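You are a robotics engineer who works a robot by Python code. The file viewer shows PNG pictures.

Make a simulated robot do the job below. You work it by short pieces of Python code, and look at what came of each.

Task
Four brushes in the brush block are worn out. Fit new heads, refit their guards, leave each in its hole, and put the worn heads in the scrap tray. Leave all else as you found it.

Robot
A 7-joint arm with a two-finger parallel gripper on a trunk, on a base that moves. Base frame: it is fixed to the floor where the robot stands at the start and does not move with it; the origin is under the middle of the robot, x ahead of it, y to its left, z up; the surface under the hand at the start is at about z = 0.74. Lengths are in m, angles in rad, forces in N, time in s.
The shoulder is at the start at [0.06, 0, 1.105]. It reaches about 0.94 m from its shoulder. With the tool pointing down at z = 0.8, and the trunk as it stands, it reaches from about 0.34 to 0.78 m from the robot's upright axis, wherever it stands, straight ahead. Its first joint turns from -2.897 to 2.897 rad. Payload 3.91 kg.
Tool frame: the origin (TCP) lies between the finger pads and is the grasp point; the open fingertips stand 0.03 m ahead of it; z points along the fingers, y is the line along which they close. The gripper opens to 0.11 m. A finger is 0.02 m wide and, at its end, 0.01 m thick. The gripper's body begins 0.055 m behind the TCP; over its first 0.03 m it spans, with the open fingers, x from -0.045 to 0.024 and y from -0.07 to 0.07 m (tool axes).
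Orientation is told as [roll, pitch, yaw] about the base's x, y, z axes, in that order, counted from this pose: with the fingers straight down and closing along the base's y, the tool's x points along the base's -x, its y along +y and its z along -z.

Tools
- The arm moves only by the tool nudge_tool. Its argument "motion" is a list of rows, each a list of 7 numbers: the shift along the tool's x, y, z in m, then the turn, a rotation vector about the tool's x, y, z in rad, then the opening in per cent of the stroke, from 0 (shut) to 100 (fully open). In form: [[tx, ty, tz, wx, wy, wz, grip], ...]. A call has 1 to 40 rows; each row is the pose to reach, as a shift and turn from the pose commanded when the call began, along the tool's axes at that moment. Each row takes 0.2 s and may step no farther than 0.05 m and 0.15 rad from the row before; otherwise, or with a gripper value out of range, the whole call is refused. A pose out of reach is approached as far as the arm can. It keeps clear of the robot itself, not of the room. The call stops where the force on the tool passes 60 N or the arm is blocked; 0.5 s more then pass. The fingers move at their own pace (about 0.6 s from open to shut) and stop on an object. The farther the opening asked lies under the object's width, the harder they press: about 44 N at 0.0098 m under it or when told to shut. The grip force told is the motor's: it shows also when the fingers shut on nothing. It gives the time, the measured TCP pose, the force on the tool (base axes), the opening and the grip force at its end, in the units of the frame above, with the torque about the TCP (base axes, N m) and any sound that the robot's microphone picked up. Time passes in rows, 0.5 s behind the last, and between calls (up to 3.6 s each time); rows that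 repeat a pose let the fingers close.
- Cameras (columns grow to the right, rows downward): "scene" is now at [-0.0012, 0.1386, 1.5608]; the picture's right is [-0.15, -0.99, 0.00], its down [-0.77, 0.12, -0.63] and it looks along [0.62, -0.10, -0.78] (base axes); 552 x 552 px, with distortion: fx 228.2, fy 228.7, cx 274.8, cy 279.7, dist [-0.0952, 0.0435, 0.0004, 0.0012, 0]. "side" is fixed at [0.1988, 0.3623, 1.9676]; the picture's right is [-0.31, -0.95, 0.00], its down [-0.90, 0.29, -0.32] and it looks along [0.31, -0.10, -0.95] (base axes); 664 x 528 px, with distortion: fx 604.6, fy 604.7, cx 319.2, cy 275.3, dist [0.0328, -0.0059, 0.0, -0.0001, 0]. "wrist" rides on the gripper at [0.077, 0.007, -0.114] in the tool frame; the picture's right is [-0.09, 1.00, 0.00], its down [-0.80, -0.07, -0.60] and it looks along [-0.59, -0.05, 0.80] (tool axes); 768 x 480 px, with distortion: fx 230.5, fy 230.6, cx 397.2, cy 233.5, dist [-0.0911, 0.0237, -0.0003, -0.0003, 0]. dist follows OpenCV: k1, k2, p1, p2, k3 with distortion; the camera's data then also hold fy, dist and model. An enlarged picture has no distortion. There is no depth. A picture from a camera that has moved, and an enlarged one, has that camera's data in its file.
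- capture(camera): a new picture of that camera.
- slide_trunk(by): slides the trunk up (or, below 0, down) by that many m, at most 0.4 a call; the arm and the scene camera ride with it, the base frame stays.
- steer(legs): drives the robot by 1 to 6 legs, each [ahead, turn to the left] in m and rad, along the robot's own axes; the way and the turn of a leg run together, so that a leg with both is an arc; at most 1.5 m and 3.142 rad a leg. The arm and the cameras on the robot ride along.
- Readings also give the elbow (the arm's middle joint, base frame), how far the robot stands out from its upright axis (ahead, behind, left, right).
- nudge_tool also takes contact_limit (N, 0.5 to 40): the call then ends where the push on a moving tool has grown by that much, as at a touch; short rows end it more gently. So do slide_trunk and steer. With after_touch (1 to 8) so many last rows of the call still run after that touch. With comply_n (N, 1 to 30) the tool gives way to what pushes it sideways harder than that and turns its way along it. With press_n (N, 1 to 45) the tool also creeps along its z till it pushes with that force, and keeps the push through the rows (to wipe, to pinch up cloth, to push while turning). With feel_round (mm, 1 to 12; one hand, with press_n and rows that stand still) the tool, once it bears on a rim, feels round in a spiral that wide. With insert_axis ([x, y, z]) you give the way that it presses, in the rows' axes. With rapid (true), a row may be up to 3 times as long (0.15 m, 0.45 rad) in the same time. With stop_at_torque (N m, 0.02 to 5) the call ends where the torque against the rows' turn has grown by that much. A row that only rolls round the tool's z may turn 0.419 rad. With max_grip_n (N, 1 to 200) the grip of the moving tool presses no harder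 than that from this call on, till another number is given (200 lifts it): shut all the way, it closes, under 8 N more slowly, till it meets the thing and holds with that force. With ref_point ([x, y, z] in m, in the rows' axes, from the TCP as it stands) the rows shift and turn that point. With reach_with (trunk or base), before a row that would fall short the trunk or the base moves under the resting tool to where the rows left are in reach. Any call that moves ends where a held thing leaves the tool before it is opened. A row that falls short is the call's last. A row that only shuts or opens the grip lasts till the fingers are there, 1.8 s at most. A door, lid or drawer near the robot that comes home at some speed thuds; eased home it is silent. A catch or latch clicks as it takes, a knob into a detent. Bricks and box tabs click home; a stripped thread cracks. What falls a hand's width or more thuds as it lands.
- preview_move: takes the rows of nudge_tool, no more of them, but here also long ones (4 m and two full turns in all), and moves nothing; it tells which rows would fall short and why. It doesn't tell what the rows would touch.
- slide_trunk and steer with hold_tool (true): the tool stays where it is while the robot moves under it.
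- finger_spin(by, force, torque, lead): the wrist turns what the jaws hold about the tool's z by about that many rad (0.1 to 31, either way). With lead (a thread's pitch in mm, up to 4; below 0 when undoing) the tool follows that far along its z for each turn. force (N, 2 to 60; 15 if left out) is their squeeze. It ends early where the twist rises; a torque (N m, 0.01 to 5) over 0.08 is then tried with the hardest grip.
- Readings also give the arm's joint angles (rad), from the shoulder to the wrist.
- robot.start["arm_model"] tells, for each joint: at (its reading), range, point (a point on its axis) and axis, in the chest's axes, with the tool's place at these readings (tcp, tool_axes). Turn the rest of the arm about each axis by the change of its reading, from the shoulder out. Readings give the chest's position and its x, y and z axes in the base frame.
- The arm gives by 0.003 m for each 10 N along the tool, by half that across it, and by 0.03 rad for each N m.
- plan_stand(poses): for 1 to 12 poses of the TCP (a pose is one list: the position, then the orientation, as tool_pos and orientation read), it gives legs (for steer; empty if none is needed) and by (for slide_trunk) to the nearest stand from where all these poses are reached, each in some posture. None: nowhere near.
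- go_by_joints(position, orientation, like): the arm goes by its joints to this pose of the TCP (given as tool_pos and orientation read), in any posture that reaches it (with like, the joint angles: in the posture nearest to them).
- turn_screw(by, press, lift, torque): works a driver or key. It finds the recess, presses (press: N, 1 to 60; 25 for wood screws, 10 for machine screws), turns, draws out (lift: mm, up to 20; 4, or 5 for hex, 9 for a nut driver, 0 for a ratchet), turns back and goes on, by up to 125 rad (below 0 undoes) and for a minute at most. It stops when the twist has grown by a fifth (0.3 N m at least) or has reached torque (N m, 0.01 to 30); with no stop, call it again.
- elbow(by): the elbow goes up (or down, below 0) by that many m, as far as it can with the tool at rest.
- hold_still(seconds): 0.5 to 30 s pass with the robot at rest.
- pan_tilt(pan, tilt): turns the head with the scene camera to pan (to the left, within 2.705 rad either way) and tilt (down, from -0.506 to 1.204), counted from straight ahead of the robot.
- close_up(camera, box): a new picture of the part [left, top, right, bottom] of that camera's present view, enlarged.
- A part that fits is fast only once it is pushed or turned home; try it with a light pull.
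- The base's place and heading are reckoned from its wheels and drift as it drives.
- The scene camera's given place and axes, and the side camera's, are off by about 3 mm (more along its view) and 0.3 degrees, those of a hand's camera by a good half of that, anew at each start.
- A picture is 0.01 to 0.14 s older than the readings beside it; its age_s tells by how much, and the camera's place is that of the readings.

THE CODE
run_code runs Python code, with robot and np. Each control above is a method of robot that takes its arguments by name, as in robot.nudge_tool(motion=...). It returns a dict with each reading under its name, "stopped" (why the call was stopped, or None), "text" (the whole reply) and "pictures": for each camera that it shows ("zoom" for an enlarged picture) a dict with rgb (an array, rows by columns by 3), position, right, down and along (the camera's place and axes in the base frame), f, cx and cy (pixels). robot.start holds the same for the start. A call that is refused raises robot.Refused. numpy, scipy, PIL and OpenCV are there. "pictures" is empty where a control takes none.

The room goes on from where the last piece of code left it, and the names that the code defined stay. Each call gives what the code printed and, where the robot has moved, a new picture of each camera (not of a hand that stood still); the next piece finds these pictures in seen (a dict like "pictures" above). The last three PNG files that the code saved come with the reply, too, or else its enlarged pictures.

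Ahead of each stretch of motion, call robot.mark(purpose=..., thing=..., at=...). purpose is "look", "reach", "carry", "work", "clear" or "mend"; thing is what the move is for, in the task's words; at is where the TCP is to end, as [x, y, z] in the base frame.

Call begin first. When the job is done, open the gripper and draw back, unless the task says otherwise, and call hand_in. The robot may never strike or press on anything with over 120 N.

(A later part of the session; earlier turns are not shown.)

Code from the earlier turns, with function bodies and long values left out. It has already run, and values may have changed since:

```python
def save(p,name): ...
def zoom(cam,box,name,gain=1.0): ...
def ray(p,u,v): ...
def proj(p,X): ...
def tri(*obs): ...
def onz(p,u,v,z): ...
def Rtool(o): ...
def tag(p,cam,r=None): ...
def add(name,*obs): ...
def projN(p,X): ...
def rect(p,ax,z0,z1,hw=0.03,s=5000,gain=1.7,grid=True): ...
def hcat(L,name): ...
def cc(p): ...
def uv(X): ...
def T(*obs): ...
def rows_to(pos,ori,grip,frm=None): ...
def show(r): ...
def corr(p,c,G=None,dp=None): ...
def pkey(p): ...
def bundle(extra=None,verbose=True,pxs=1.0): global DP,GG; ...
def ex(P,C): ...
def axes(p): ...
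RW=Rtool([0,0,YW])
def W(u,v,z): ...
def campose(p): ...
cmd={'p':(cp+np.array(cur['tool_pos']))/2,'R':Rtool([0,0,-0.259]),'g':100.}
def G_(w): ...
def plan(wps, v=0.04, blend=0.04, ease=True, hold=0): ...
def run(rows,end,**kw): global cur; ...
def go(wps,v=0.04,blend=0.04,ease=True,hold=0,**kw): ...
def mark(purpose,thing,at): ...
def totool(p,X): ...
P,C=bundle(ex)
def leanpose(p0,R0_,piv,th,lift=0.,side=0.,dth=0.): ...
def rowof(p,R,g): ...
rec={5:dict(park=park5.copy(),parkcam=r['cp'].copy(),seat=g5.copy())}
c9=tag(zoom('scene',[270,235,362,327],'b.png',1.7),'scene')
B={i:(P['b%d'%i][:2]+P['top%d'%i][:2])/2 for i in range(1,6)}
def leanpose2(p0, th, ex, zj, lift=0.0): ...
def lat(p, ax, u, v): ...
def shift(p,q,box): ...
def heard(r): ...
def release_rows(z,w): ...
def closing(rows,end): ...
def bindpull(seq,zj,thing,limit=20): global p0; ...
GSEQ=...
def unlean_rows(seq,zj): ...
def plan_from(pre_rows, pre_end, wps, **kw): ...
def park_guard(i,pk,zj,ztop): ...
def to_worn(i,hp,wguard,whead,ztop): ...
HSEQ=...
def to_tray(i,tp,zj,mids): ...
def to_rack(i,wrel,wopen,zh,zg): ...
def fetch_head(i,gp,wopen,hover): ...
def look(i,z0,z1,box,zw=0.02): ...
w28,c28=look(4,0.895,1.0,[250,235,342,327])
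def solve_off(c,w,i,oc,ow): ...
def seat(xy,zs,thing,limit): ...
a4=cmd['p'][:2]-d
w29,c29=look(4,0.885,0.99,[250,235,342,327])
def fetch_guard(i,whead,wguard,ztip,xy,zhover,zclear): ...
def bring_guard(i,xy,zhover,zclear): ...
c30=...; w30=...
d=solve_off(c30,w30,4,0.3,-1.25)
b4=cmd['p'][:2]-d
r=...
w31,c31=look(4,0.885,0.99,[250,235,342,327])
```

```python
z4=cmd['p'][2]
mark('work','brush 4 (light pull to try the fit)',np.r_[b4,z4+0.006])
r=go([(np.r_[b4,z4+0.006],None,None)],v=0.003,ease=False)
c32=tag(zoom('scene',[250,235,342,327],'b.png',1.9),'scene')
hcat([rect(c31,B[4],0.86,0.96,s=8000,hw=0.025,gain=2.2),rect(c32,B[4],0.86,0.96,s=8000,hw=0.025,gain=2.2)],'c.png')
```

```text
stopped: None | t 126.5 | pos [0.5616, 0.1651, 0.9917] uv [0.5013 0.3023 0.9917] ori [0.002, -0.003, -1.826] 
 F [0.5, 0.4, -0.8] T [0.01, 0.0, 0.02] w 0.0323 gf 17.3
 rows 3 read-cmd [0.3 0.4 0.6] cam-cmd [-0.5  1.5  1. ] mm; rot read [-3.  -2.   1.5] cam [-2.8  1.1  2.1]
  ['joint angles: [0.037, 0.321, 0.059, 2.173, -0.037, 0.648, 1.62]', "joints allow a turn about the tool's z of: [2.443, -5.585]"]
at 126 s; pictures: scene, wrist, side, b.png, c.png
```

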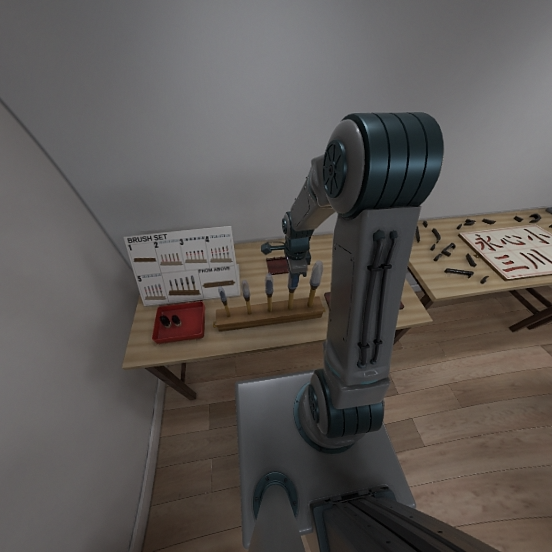

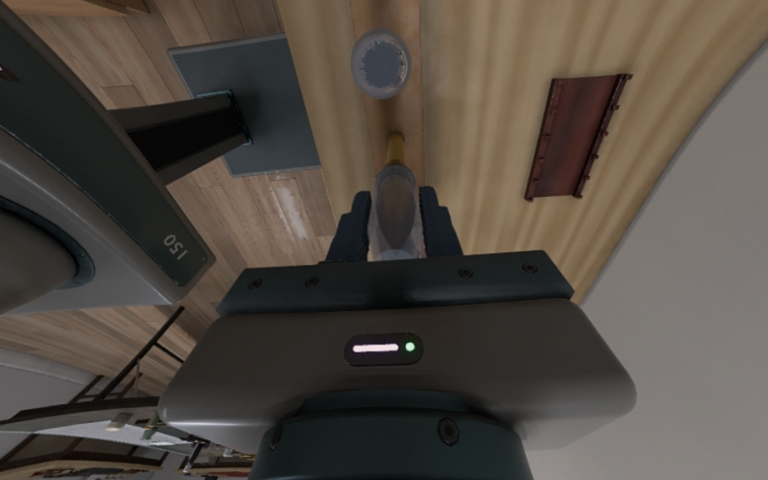

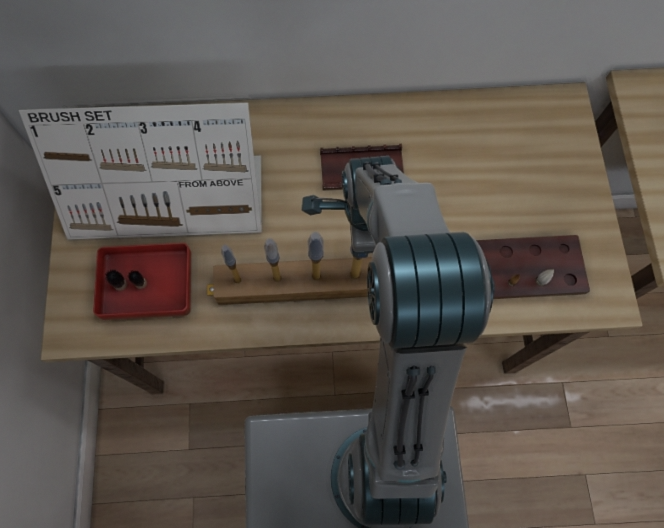

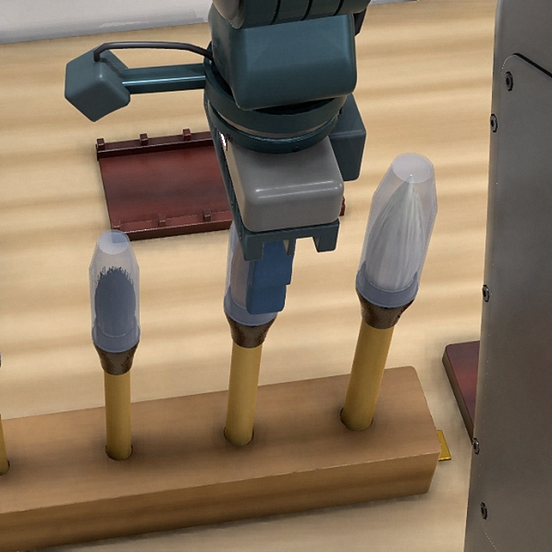

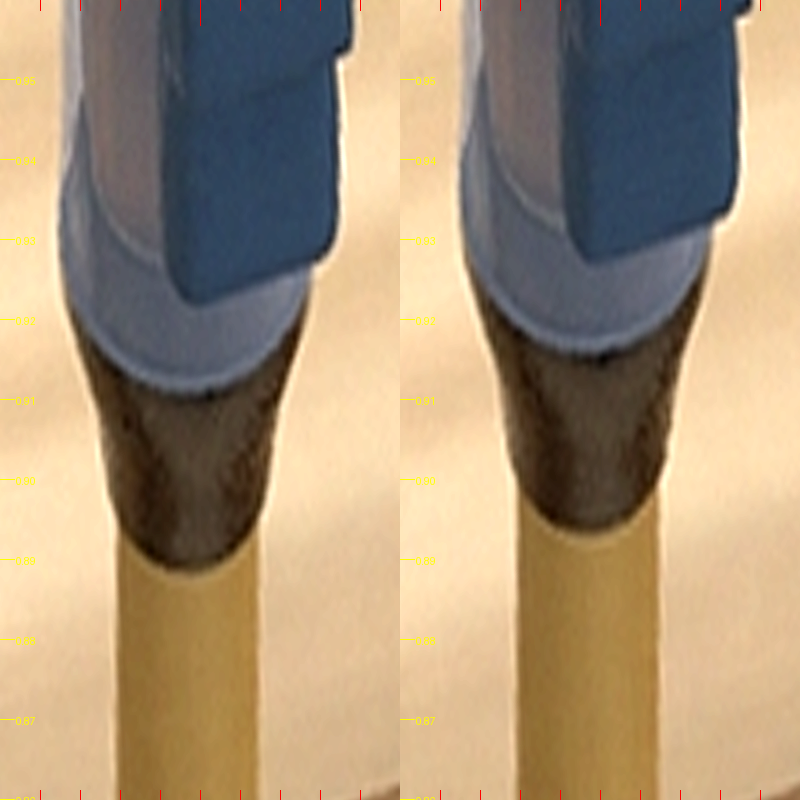

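```python
def next_guard(iprev,i,zrel,wrel,ztop,gp,wopen):
    x0=cmd['p'][:2].copy()
    mark('clear','guard of brush %d'%iprev,np.r_[x0,ztop+0.045])
    zs=[z for z in np.linspace(cmd['p'][2],zrel,3)[1:]] if cmd['p'][2]-zrel>0.002 else []
    rows0=[rowof(np.r_[x0,z],RW,0.) for z in zs]+[rowof(np.r_[x0,zrel],RW,G_(wrel))]; cmd['g']=G_(wrel)
    rows,end=plan_from(rows0,(np.r_[x0,zrel],RW),[(np.r_[x0,ztop+0.06],None,None),(np.r_[gp[:2],ztop+0.05],None,G_(wopen+0.004)),(gp,None,G_(wopen))],v=0.04,blend=[0.025,0.035])
    rows,end=closing(rows,end)
    mark('reach','guard of brush %d'%i,gp)
    rec[i]=dict(seat=gp.copy())
    return run(rows,end,max_grip_n=20)
g3=W(0.5028,0.3810,0.974)
r=next_guard(4,3,z4,0.050,1.023,g3,0.044)
w33=tag(zoom('wrist',[300,130,500,270],'a.png',1.5),'wrist')
p0=cmd['p'].copy()
if abs(r['gripper_width']-0.0284)<0.001:
    r=bindpull(GSEQ,0.9295,'guard of brush 3 (lean the brush so it binds, pull off)')
w34=tag(zoom('wrist',[300,130,500,270],'b.png',1.5),'wrist')
c34=tag(zoom('scene',[225,240,317,332],'c.png',1.9),'scene')
```

```text
stopped: None | t 130.8 | pos [0.5837, 0.2406, 0.9745] uv [0.5035 0.3809 0.9745] ori [-0.002, 0.003, -1.829] 
 F [-0.4, 0.0, -0.1] T [-0.01, 0.03, 0.0] w 0.0286 gf 17.0
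 rows 13 read-cmd [ 0.7 -0.1  0.5] cam-cmd [-1.4  1.7  1.2] mm; rot read [ 3.   2.  -1.5] cam [ 2.6  3.8 -1.7]
  ['joint angles: [-0.122, 0.379, 0.098, 2.149, -0.058, 0.618, 1.831]', "joints allow a turn about the tool's z of: [2.269, -5.76]", 'heard: pop']
stopped: None | t 132.7 | pos [0.5959, 0.2377, 0.9838] uv [0.516  0.3812 0.9838] ori [-0.07, 0.0, -1.83] 
 F [-1.3, 0.2, -0.7] T [0.01, 0.05, 0.01] w 0.0286 gf 16.3
 rows 8 read-cmd [0.1 0.2 1.2] cam-cmd [-1.6  1.6 -0.4] mm; rot read [ 0.   2.  -2.5] cam [1.4 4.1 1. ]
  ['joint angles: [-0.108, 0.414, 0.103, 2.058, -0.038, 0.74, 1.803]', "joints allow a turn about the tool's z of: [2.269, -5.76]"]
[0.5144 0.3826 0.9822] [0.0014 0.0721 0.001 ]
at 133 s; pictures: scene, wrist, side, a.png, b.png, c.png
```

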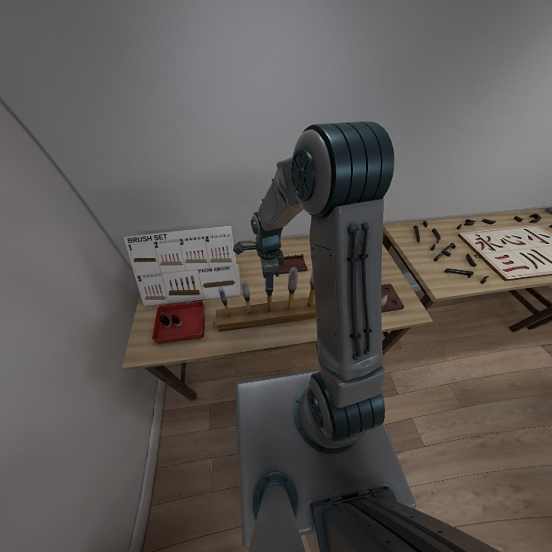

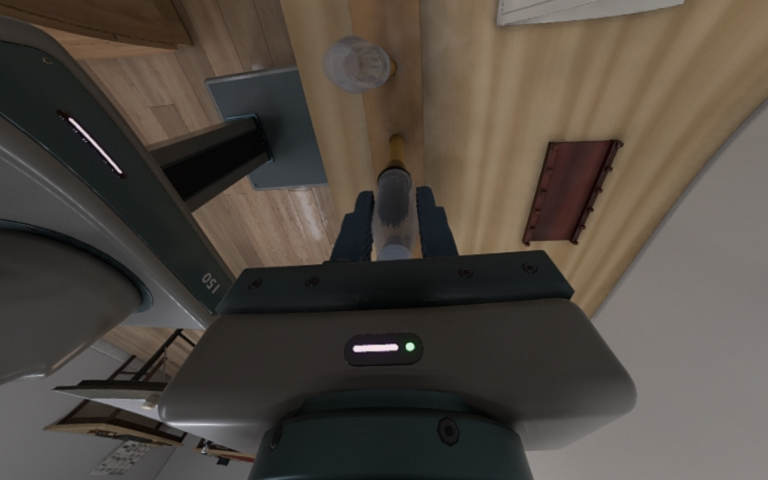

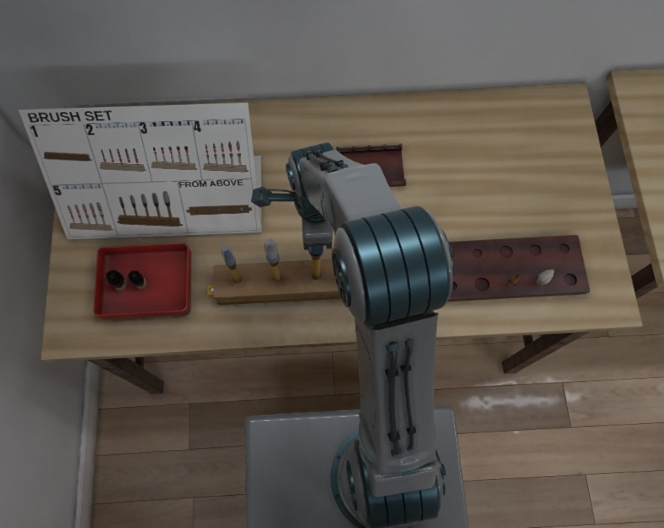

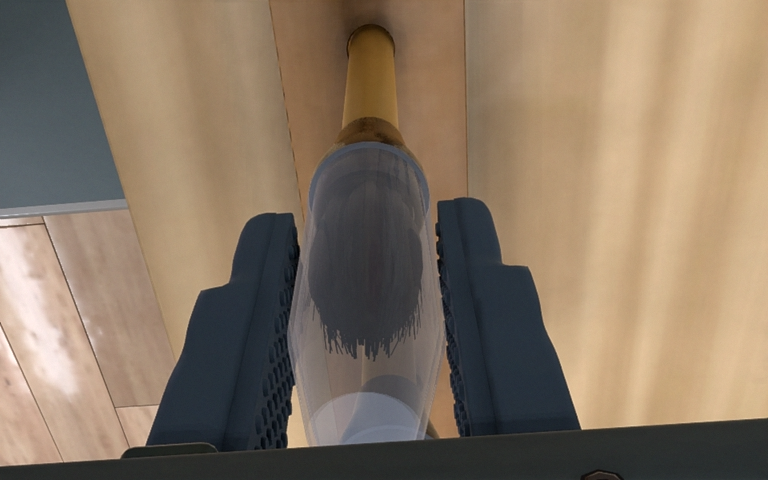

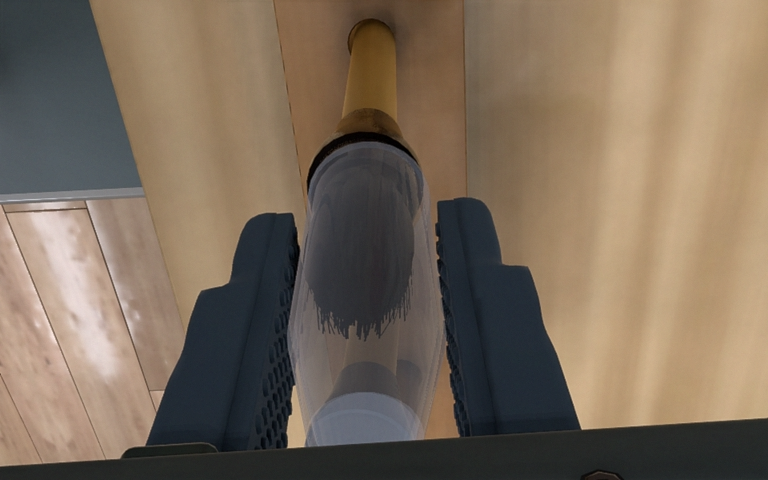

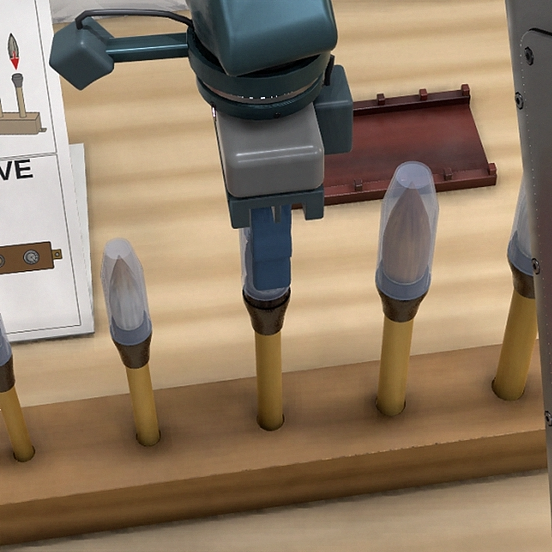

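```python
r=park_guard(3,W(0.65,0.375,0.7885),0.9295,1.065)
w35=tag(zoom('wrist',[300,130,500,270],'a.png',1.5),'wrist')
c35=tag(zoom('scene',[235,240,327,332],'b.png',1.9),'scene')
hcat([rect(c31,B[4],0.89,1.04,s=7000,hw=0.025,gain=2.2),rect(c34,B[4],0.89,1.04,s=7000,hw=0.025,gain=2.2),rect(c9,B[4],0.89,1.04,s=7000,hw=0.025,gain=2.2),rect(c28,B[5],0.89,1.04,s=7000,hw=0.025,gain=2.2)],'c.png')
```

```text
stopped: None | t 136.4 | pos [0.7248, 0.1988, 0.7984] uv [0.6506 0.3763 0.7984] ori [0.0, 0.0, -1.828] 
 F [0.0, -0.1, -0.3] T [0.0, 0.01, 0.02] w 0.0286 gf 16.0
 rows 16 read-cmd [ 0.6  1.3 -0.1] cam-cmd [-0.9  2.4 -0. ] mm; rot read [ 0.   0.  -0.5] cam [-0.8  2.   0.6]
  ['joint angles: [-0.101, 0.986, 0.059, 1.611, -0.096, 0.546, 1.785]', "joints allow a turn about the tool's z of: [2.094, -5.585]"]
stopped: stopped in row 5: the force on the tool changed by as much as was asked; the commanded pose now lies on the row's line, as far along as the tool got | t 137.9 | pos [0.724, 0.1994, 0.7894] uv [0.6497 0.3767 0.7894] ori [0.0, 0.0, -1.828] 
 F [-0.1, 0.1, -0.3] T [0.0, 0.01, -0.01] w 0.0286 gf 16.5
 rows 6 read-cmd [-0.3  1.7  6.9] cam-cmd [-0.1  1.8  8.2] mm; rot read [ 0.   0.  -0.5] cam [-1.3  1.5 -0.7]
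  ['joint angles: [-0.103, 1.005, 0.056, 1.6, -0.094, 0.539, 1.784]', "joints allow a turn about the tool's z of: [2.094, -5.585]", "stopped in row 5: the force on the tool changed by as much as was asked; the commanded pose now lies on the row's line, as far along as the tool got"]
touch z 0.7895548259132428
at 138 s; pictures: scene, wrist, side, a.png, b.png, c.png
```

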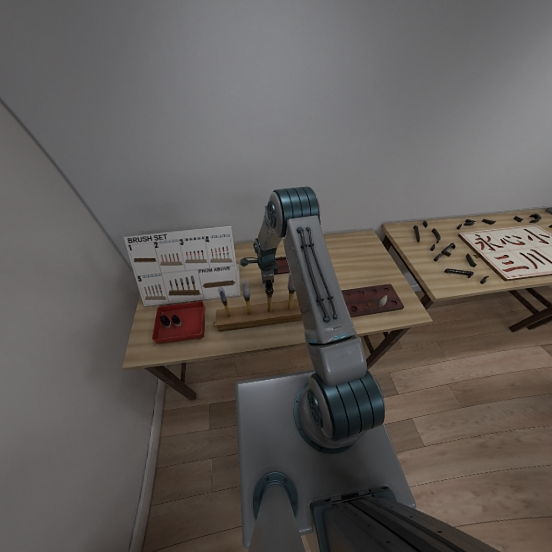

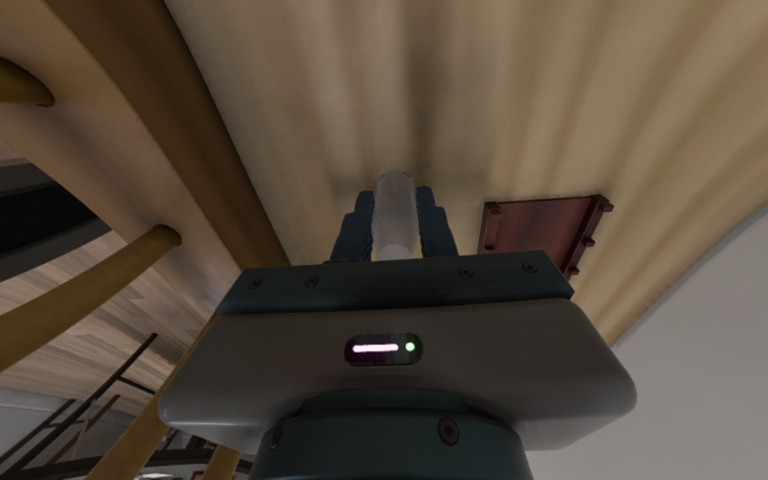

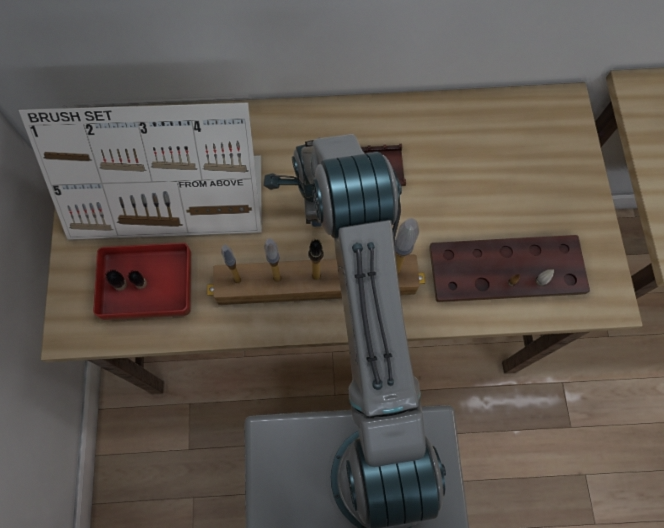

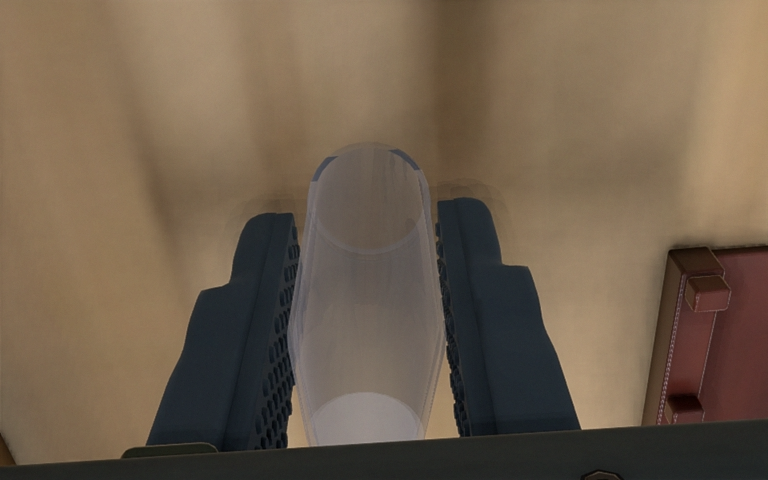

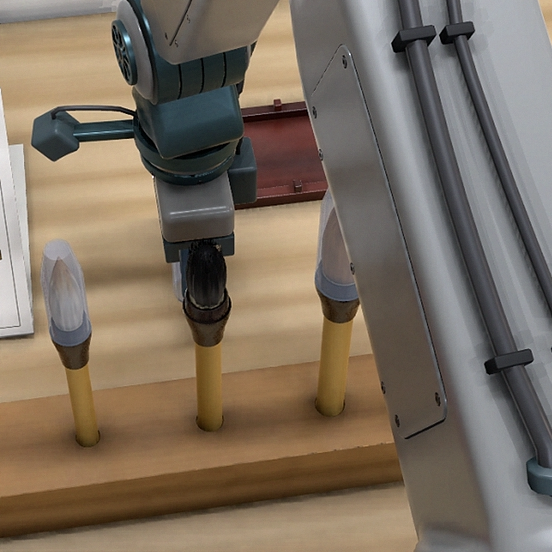

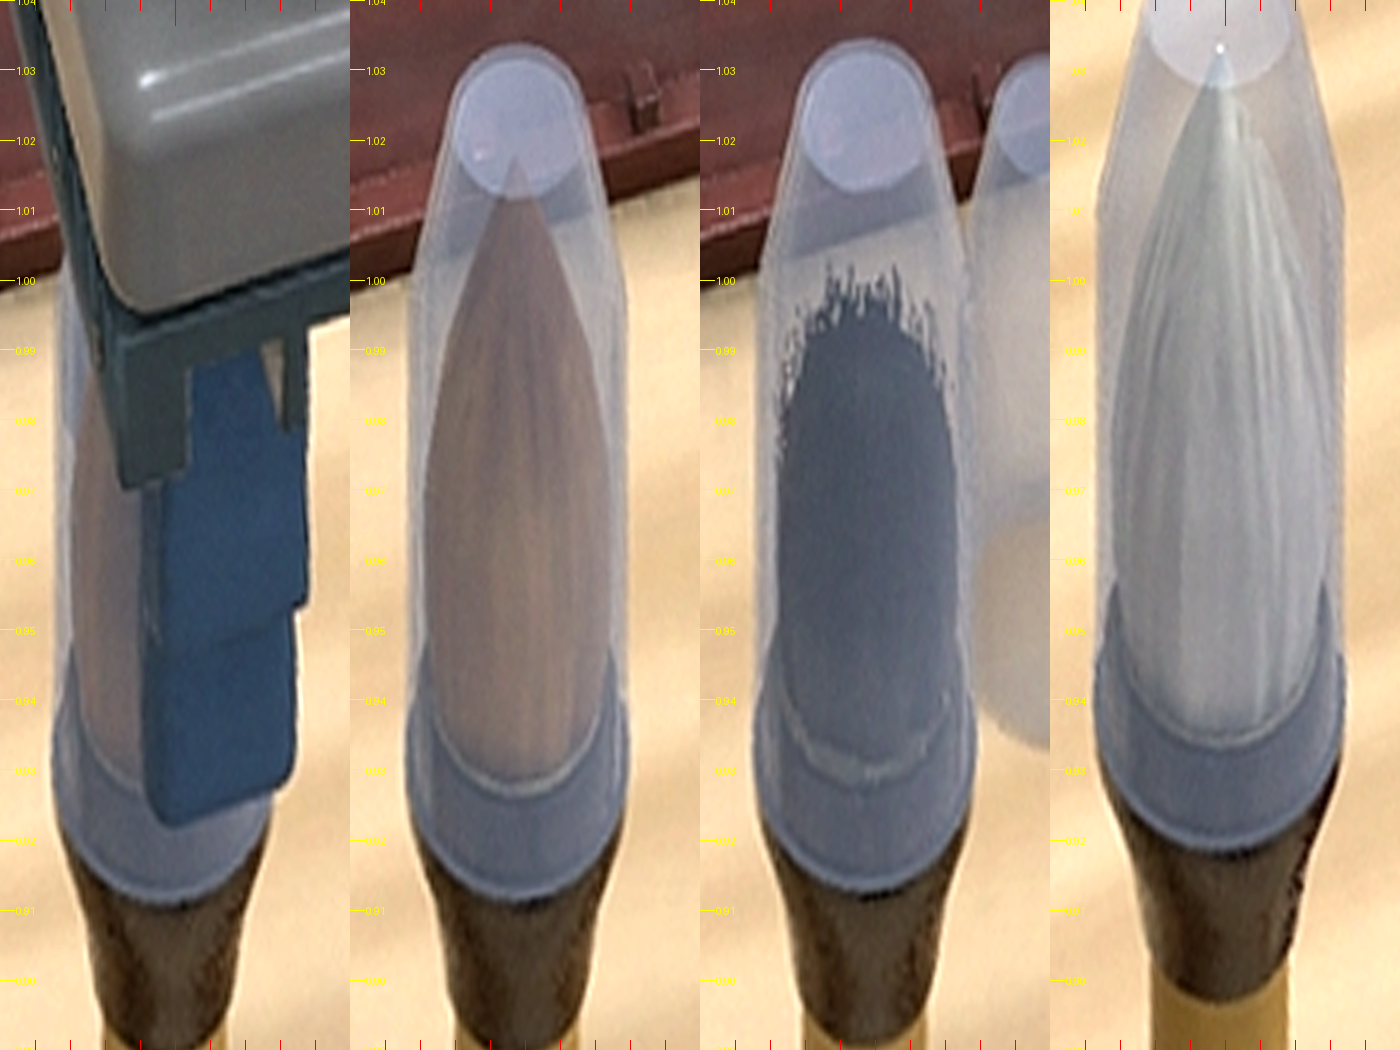

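```python
h3=W(0.5028,0.3810,0.9697)
r=to_worn(3,h3,0.046,0.039,1.048)
w36=tag(zoom('wrist',[300,130,500,270],'a.png',1.8),'wrist')
p0=cmd['p'].copy()
if 0.016<r['gripper_width']<0.024:
    r=bindpull(HSEQ,0.929,'worn head of brush 3 (lean the brush so it binds, pull out)',30)
w37=tag(zoom('wrist',[300,130,500,270],'b.png',1.8),'wrist')
c37=tag(zoom('scene',[225,240,317,332],'c.png',1.9),'scene')
```

```text
stopped: None | t 141.8 | pos [0.5827, 0.2419, 0.9709] uv [0.5022 0.3819 0.9709] ori [-0.002, 0.001, -1.833] 
 F [1.0, 0.2, -0.2] T [-0.03, -0.02, 0.0] w 0.0192 gf 44.2
 rows 15 read-cmd [-0.6  0.9  1.2] cam-cmd [0.4 0.6 1.7] mm; rot read [ 1.   2.  -5.5] cam [-1.7  1.1 -3.4]
  ['joint angles: [-0.145, 0.387, 0.072, 2.15, -0.049, 0.607, 1.824]', "joints allow a turn about the tool's z of: [2.269, -5.76]"]
stopped: None | t 143.9 | pos [0.595, 0.2381, 0.9792] uv [0.5151 0.3814 0.9792] ori [-0.094, -0.002, -1.829] 
 F [-2.1, 0.8, -0.3] T [0.03, 0.11, -0.04] w 0.0192 gf 43.7
 rows 9 read-cmd [-0.8  0.4  1.9] cam-cmd [-0.4  1.2  0.5] mm; rot read [-2.   3.  -1.5] cam [-2.5  3.1 -1.4]
  ['joint angles: [-0.126, 0.433, 0.08, 2.044, -0.024, 0.759, 1.791]', "joints allow a turn about the tool's z of: [2.269, -5.76]", 'heard: pop']
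[0.5154 0.3822 0.9777] [-0.0024  0.0941 -0.0015]
at 144 s; pictures: scene, wrist, side, a.png, b.png, c.png
```

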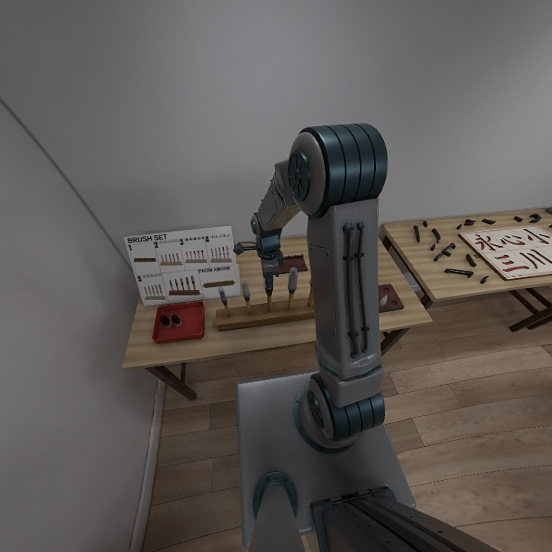

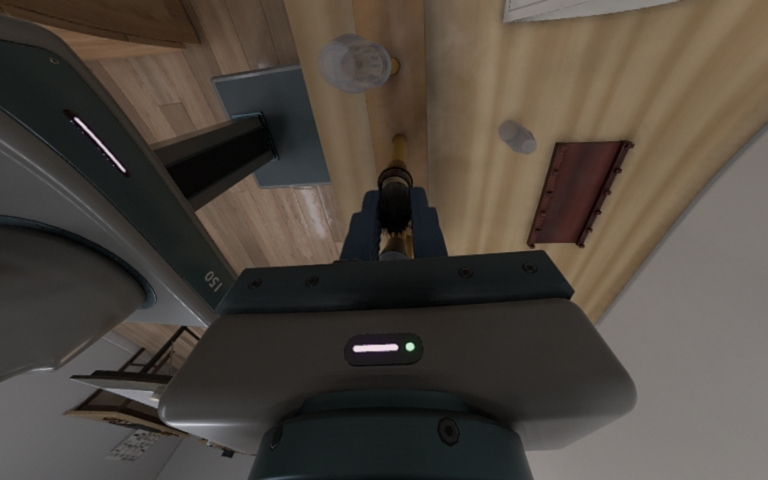

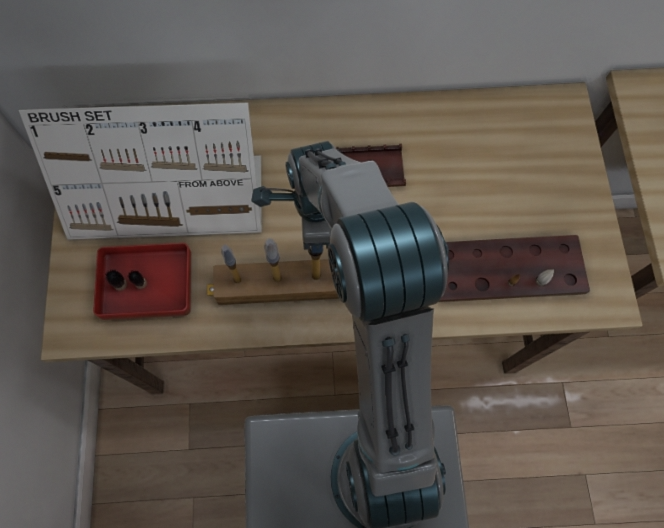

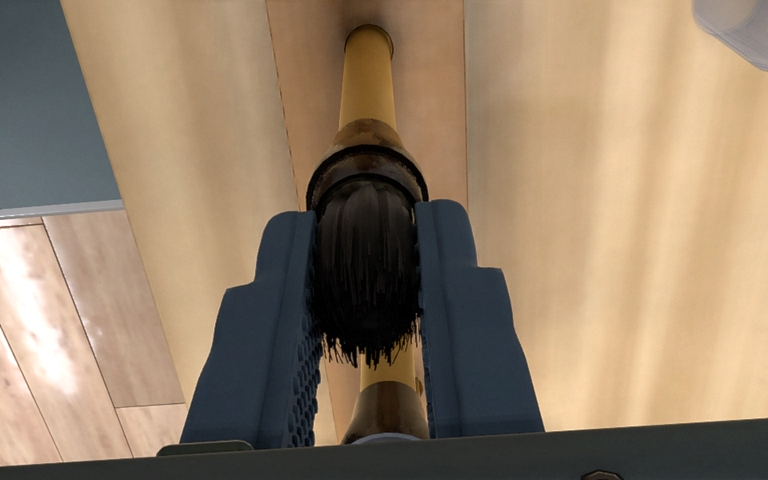

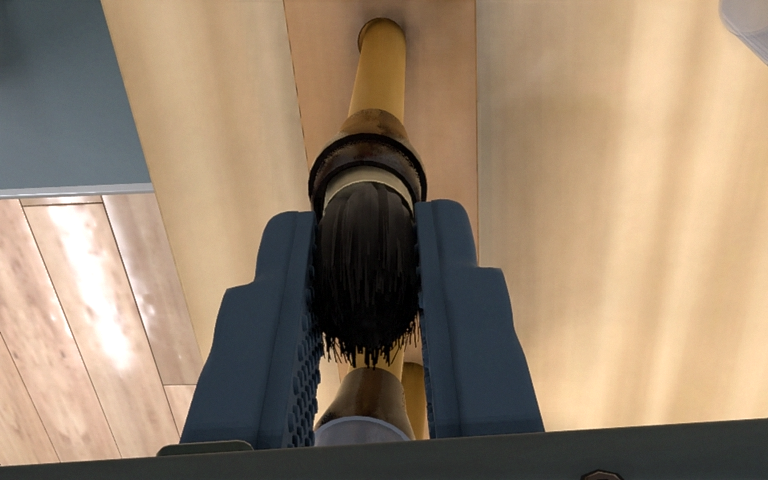

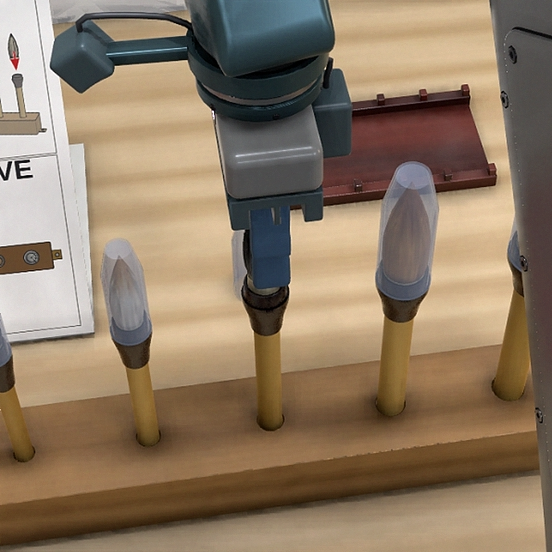

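```python
r=to_tray(3,W(0.522,0.716,0.7915),0.929,[(W(0.5028,0.381,1.07),None,None),(W(0.509,0.56,1.058),None,None),(W(0.522,0.716,1.02),None,None)])
sH=tag(zoom('side',[85,235,195,322],'a.png',2.0),'side')
if r['stopped'] and 0.787<cmd['p'][2]<0.796:
    r=to_rack(3,0.039,0.043,0.866,0.794)
    w38=tag(zoom('wrist',[332,115,460,200],'b.png',1.6),'wrist')
    print(proj(cc(w38),P['t3']),uv(cmd['p']))
```

```text
stopped: None | t 148.3 | pos [0.6861, 0.5618, 0.8019] uv [0.521  0.7176 0.8019] ori [0.0, -0.002, -1.828] 
 F [0.1, -0.3, 0.3] T [0.03, -0.01, -0.02] w 0.0192 gf 44.2
 rows 20 read-cmd [-1.   1.6  0.4] cam-cmd [-2.3  2.   0.7] mm; rot read [-2.   0.  -0.5] cam [-1.4  0.2  0.8]
  ['joint angles: [-0.707, 1.054, 0.129, 1.436, -0.183, 0.663, 2.485]', "joints allow a turn about the tool's z of: [1.222, -6.109]"]
stopped: stopped in row 5: the force on the tool changed by as much as was asked; the commanded pose now lies on the row's line, as far along as the tool got | t 149.8 | pos [0.6869, 0.5621, 0.7942] uv [0.5217 0.7181 0.7942] ori [0.0, 0.0, -1.828] 
 F [-1.0, -0.6, -0.2] T [0.03, 0.06, 0.01] w 0.0192 gf 44.5
 rows 6 read-cmd [-0.3  2.1  8.7] cam-cmd [-1.1  1.   7.9] mm; rot read [ 0.   0.  -0.5] cam [-1.1 -1.3 -0. ]
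  ['joint angles: [-0.707, 1.07, 0.126, 1.429, -0.183, 0.654, 2.484]', "joints allow a turn about the tool's z of: [1.222, -6.109]", "stopped in row 5: the force on the tool changed by as much as was asked; the commanded pose now lies on the row's line, as far along as the tool got"]
touch z 0.7930891005659756
stopped: None | t 156.3 | pos [0.442, -0.2072, 0.867] uv [ 0.4801 -0.0882  0.867 ] ori [-0.001, -0.004, -1.825] 
 F [0.0, -0.1, -0.5] T [-0.01, -0.01, -0.02] w 0.0433 gf 0.1
 rows 28 read-cmd [1.4 1.3 1. ] cam-cmd [-1.2  1.   1.5] mm; rot read [-4.   1.   2.5] cam [-4.3  2.   2.2]
  ['joint angles: [0.661, 0.834, -0.19, 1.696, 0.234, 0.63, 0.59]', "joints allow a turn about the tool's z of: [2.967, -4.538]"]
[391.9623 436.6892] [ 0.4787 -0.0895  0.866 ]
at 156 s; pictures: scene, wrist, side, a.png, b.png
```

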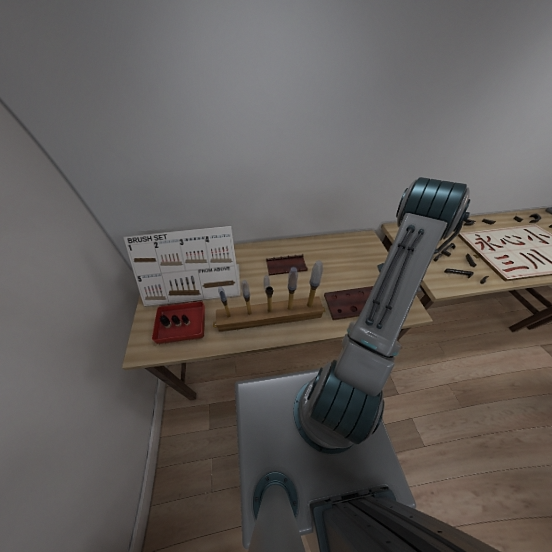

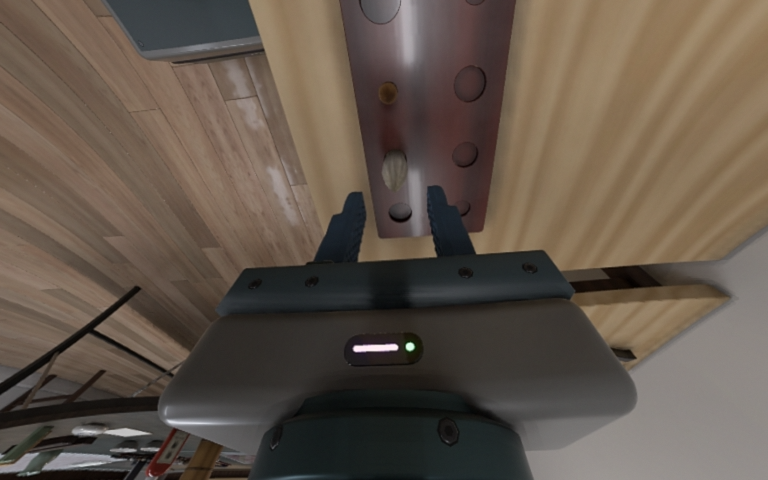

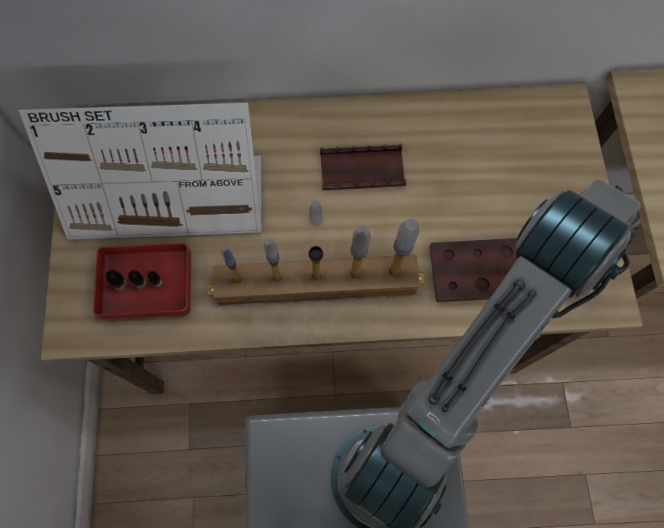

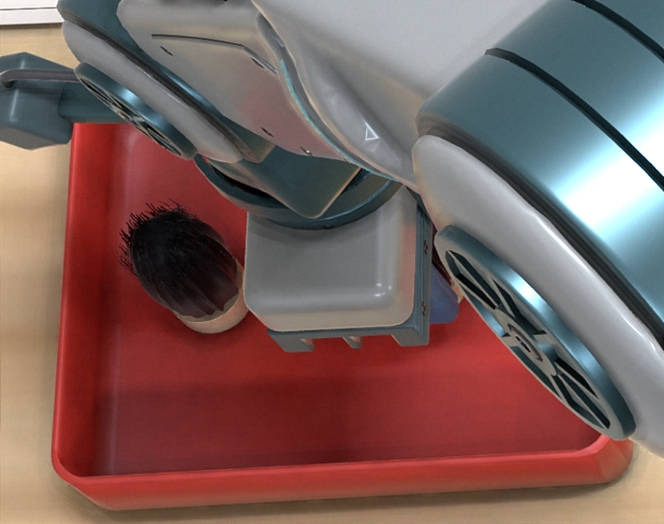

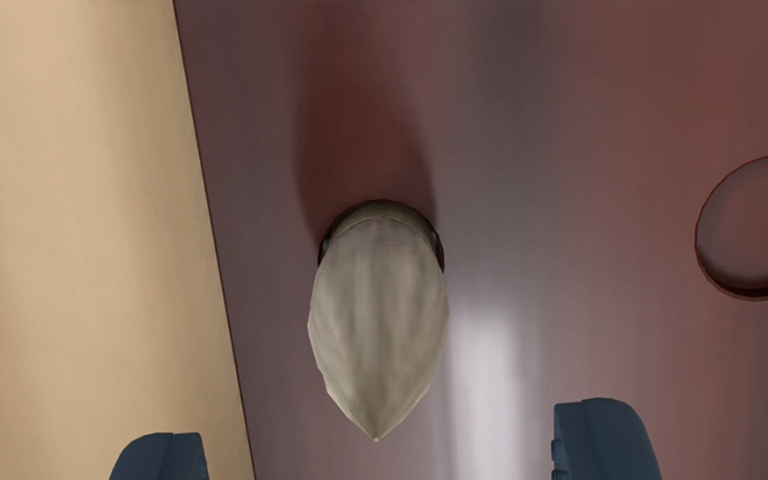

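```python
r=fetch_head(3,W(0.4785,-0.0895,0.794),0.037,W(0.5022,0.3817,0.992))
w39,c39=look(3,0.89,0.99,[225,240,317,332])
```

```text
stopped: None | t 158.3 | pos [0.44, -0.2058, 0.7956] uv [ 0.4778 -0.0873  0.7956] ori [0.005, -0.003, -1.824] 
 F [-1.2, 0.7, 1.1] T [-0.02, -0.02, 0.01] w 0.0208 gf 21.5
 rows 6 read-cmd [-0.7  2.2  1.6] cam-cmd [-2.9  0.7  1.1] mm; rot read [-3.  -5.   3.5] cam [-3.6 -1.3  2.2]
  ['joint angles: [0.688, 0.977, -0.155, 1.667, 0.264, 0.513, 0.564]', "joints allow a turn about the tool's z of: [2.967, -4.538]"]
width 0.0208
stopped: None | t 162.6 | pos [0.5825, 0.2424, 0.9938] uv [0.5019 0.3823 0.9938] ori [0.005, -0.003, -1.824] 
 F [0.9, -0.5, 0.5] T [0.02, 0.0, 0.0] w 0.0206 gf 25.8
 rows 19 read-cmd [-0.3  0.6  1.8] cam-cmd [-0.7  0.6  1. ] mm; rot read [-3.  -5.   3.5] cam [-3.3 -2.2  1.7]
  ['joint angles: [-0.199, 0.339, 0.012, 2.142, -0.01, 0.66, 1.787]', "joints allow a turn about the tool's z of: [2.269, -5.76]"]
right of scene [-0.1192 -0.9929] right of wrist [-0.9963  0.0856]
at 163 s; pictures: scene, wrist, side, a.png, b.png, c.png
```

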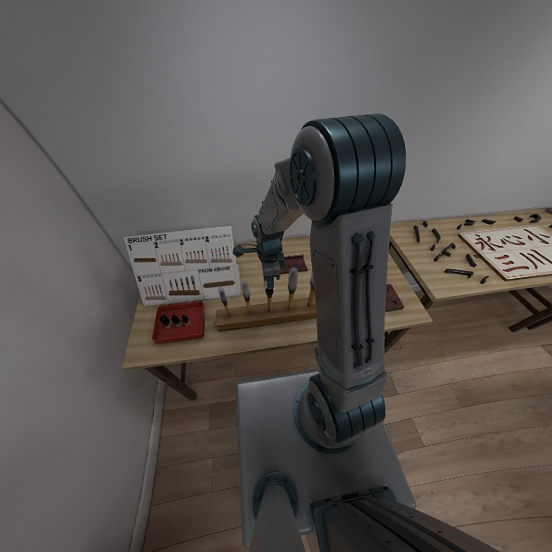

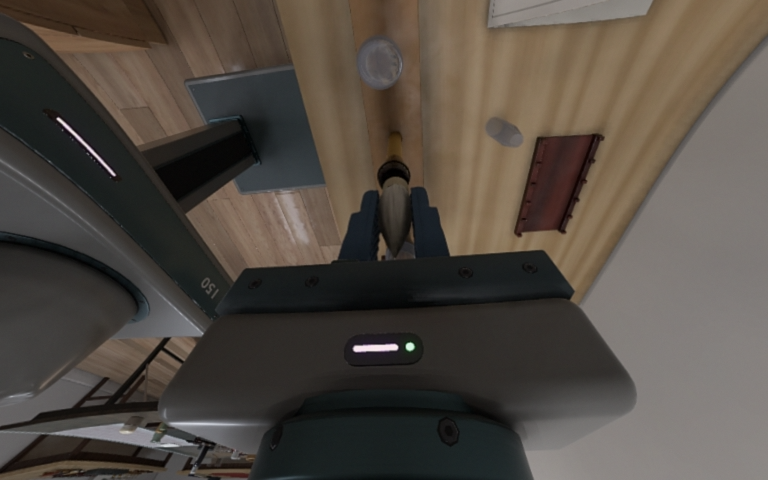

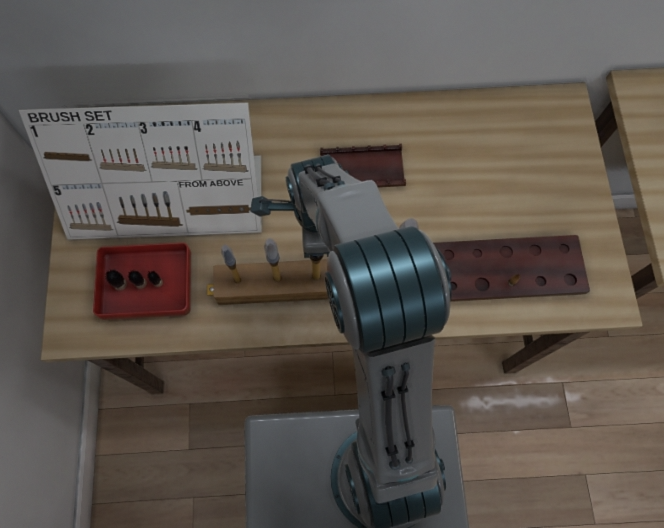

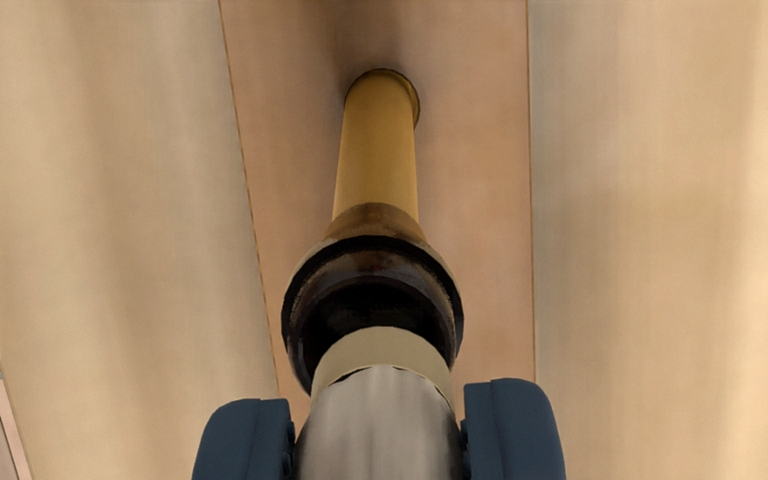

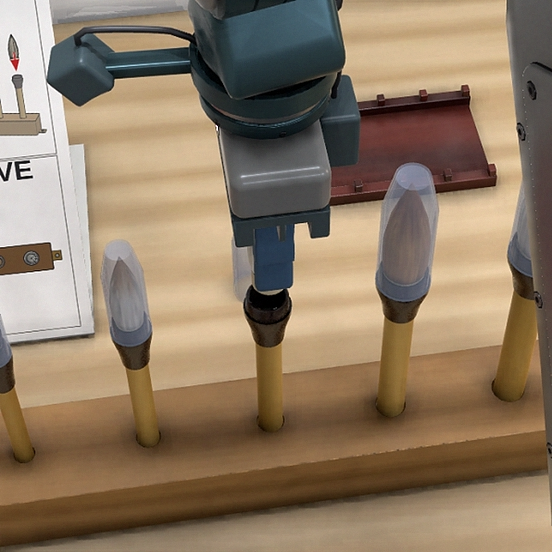

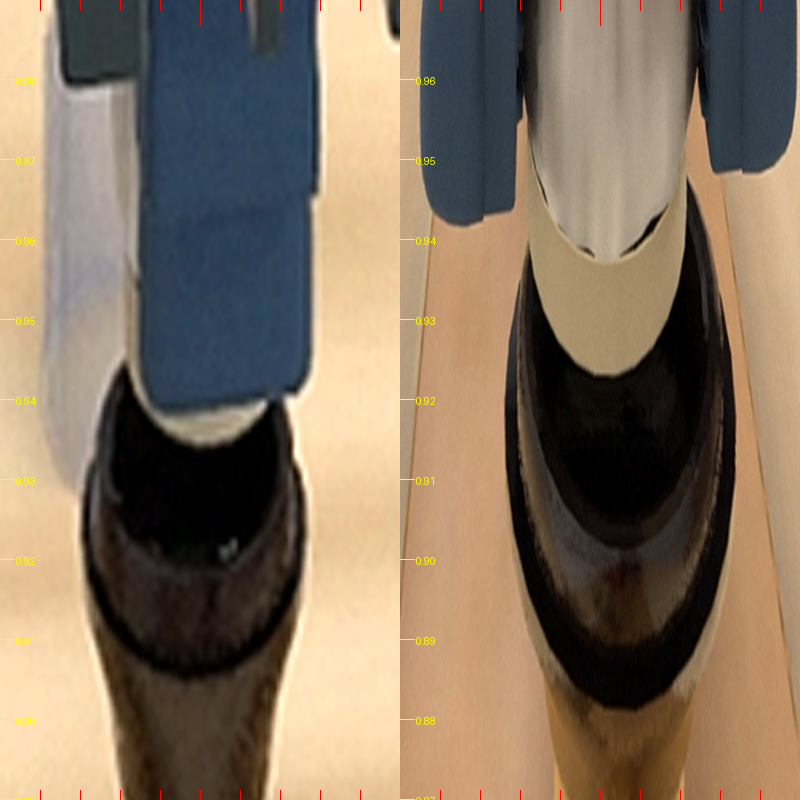

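```python
d=solve_off(c39,w39,3,1.1,-1.7); a3=cmd['p'][:2]-d
r=seat(a3,[0.988,0.984,0.980,0.976,0.972,0.969,0.966,0.963,0.961],'new head into the ferrule of brush 3',9)
w40,c40=look(3,0.88,0.98,[225,240,317,332])
```

```text
offset uv mm [ 1.5946 -1.2993]
stopped: stopped in row 9: the force on the tool changed by as much as was asked; the commanded pose now lies on the row's line, as far along as the tool got | t 164.9 | pos [0.5817, 0.2446, 0.9694] uv [0.5005 0.3843 0.9694] ori [0.005, -0.003, -1.824] 
 F [-0.8, 0.1, 1.1] T [0.0, -0.04, -0.01] w 0.0206 gf 26.2
 rows 9 read-cmd [-0.1  1.3  8.4] cam-cmd [-0.1  0.9  8.6] mm; rot read [-3.  -5.   3.5] cam [-1.7 -3.7  2.1]
  ['joint angles: [-0.208, 0.387, 0.009, 2.159, -0.01, 0.593, 1.792]', "joints allow a turn about the tool's z of: [2.269, -5.76]", 'heard: snap', "stopped in row 9: the force on the tool changed by as much as was asked; the commanded pose now lies on the row's line, as far along as the tool got"]
z 0.9696068621479107 0.9694 ['heard: snap']
right of scene [-0.1189 -0.9929] right of wrist [-0.9976  0.0692]
at 165 s; pictures: scene, wrist, side, a.png, b.png, c.png
```

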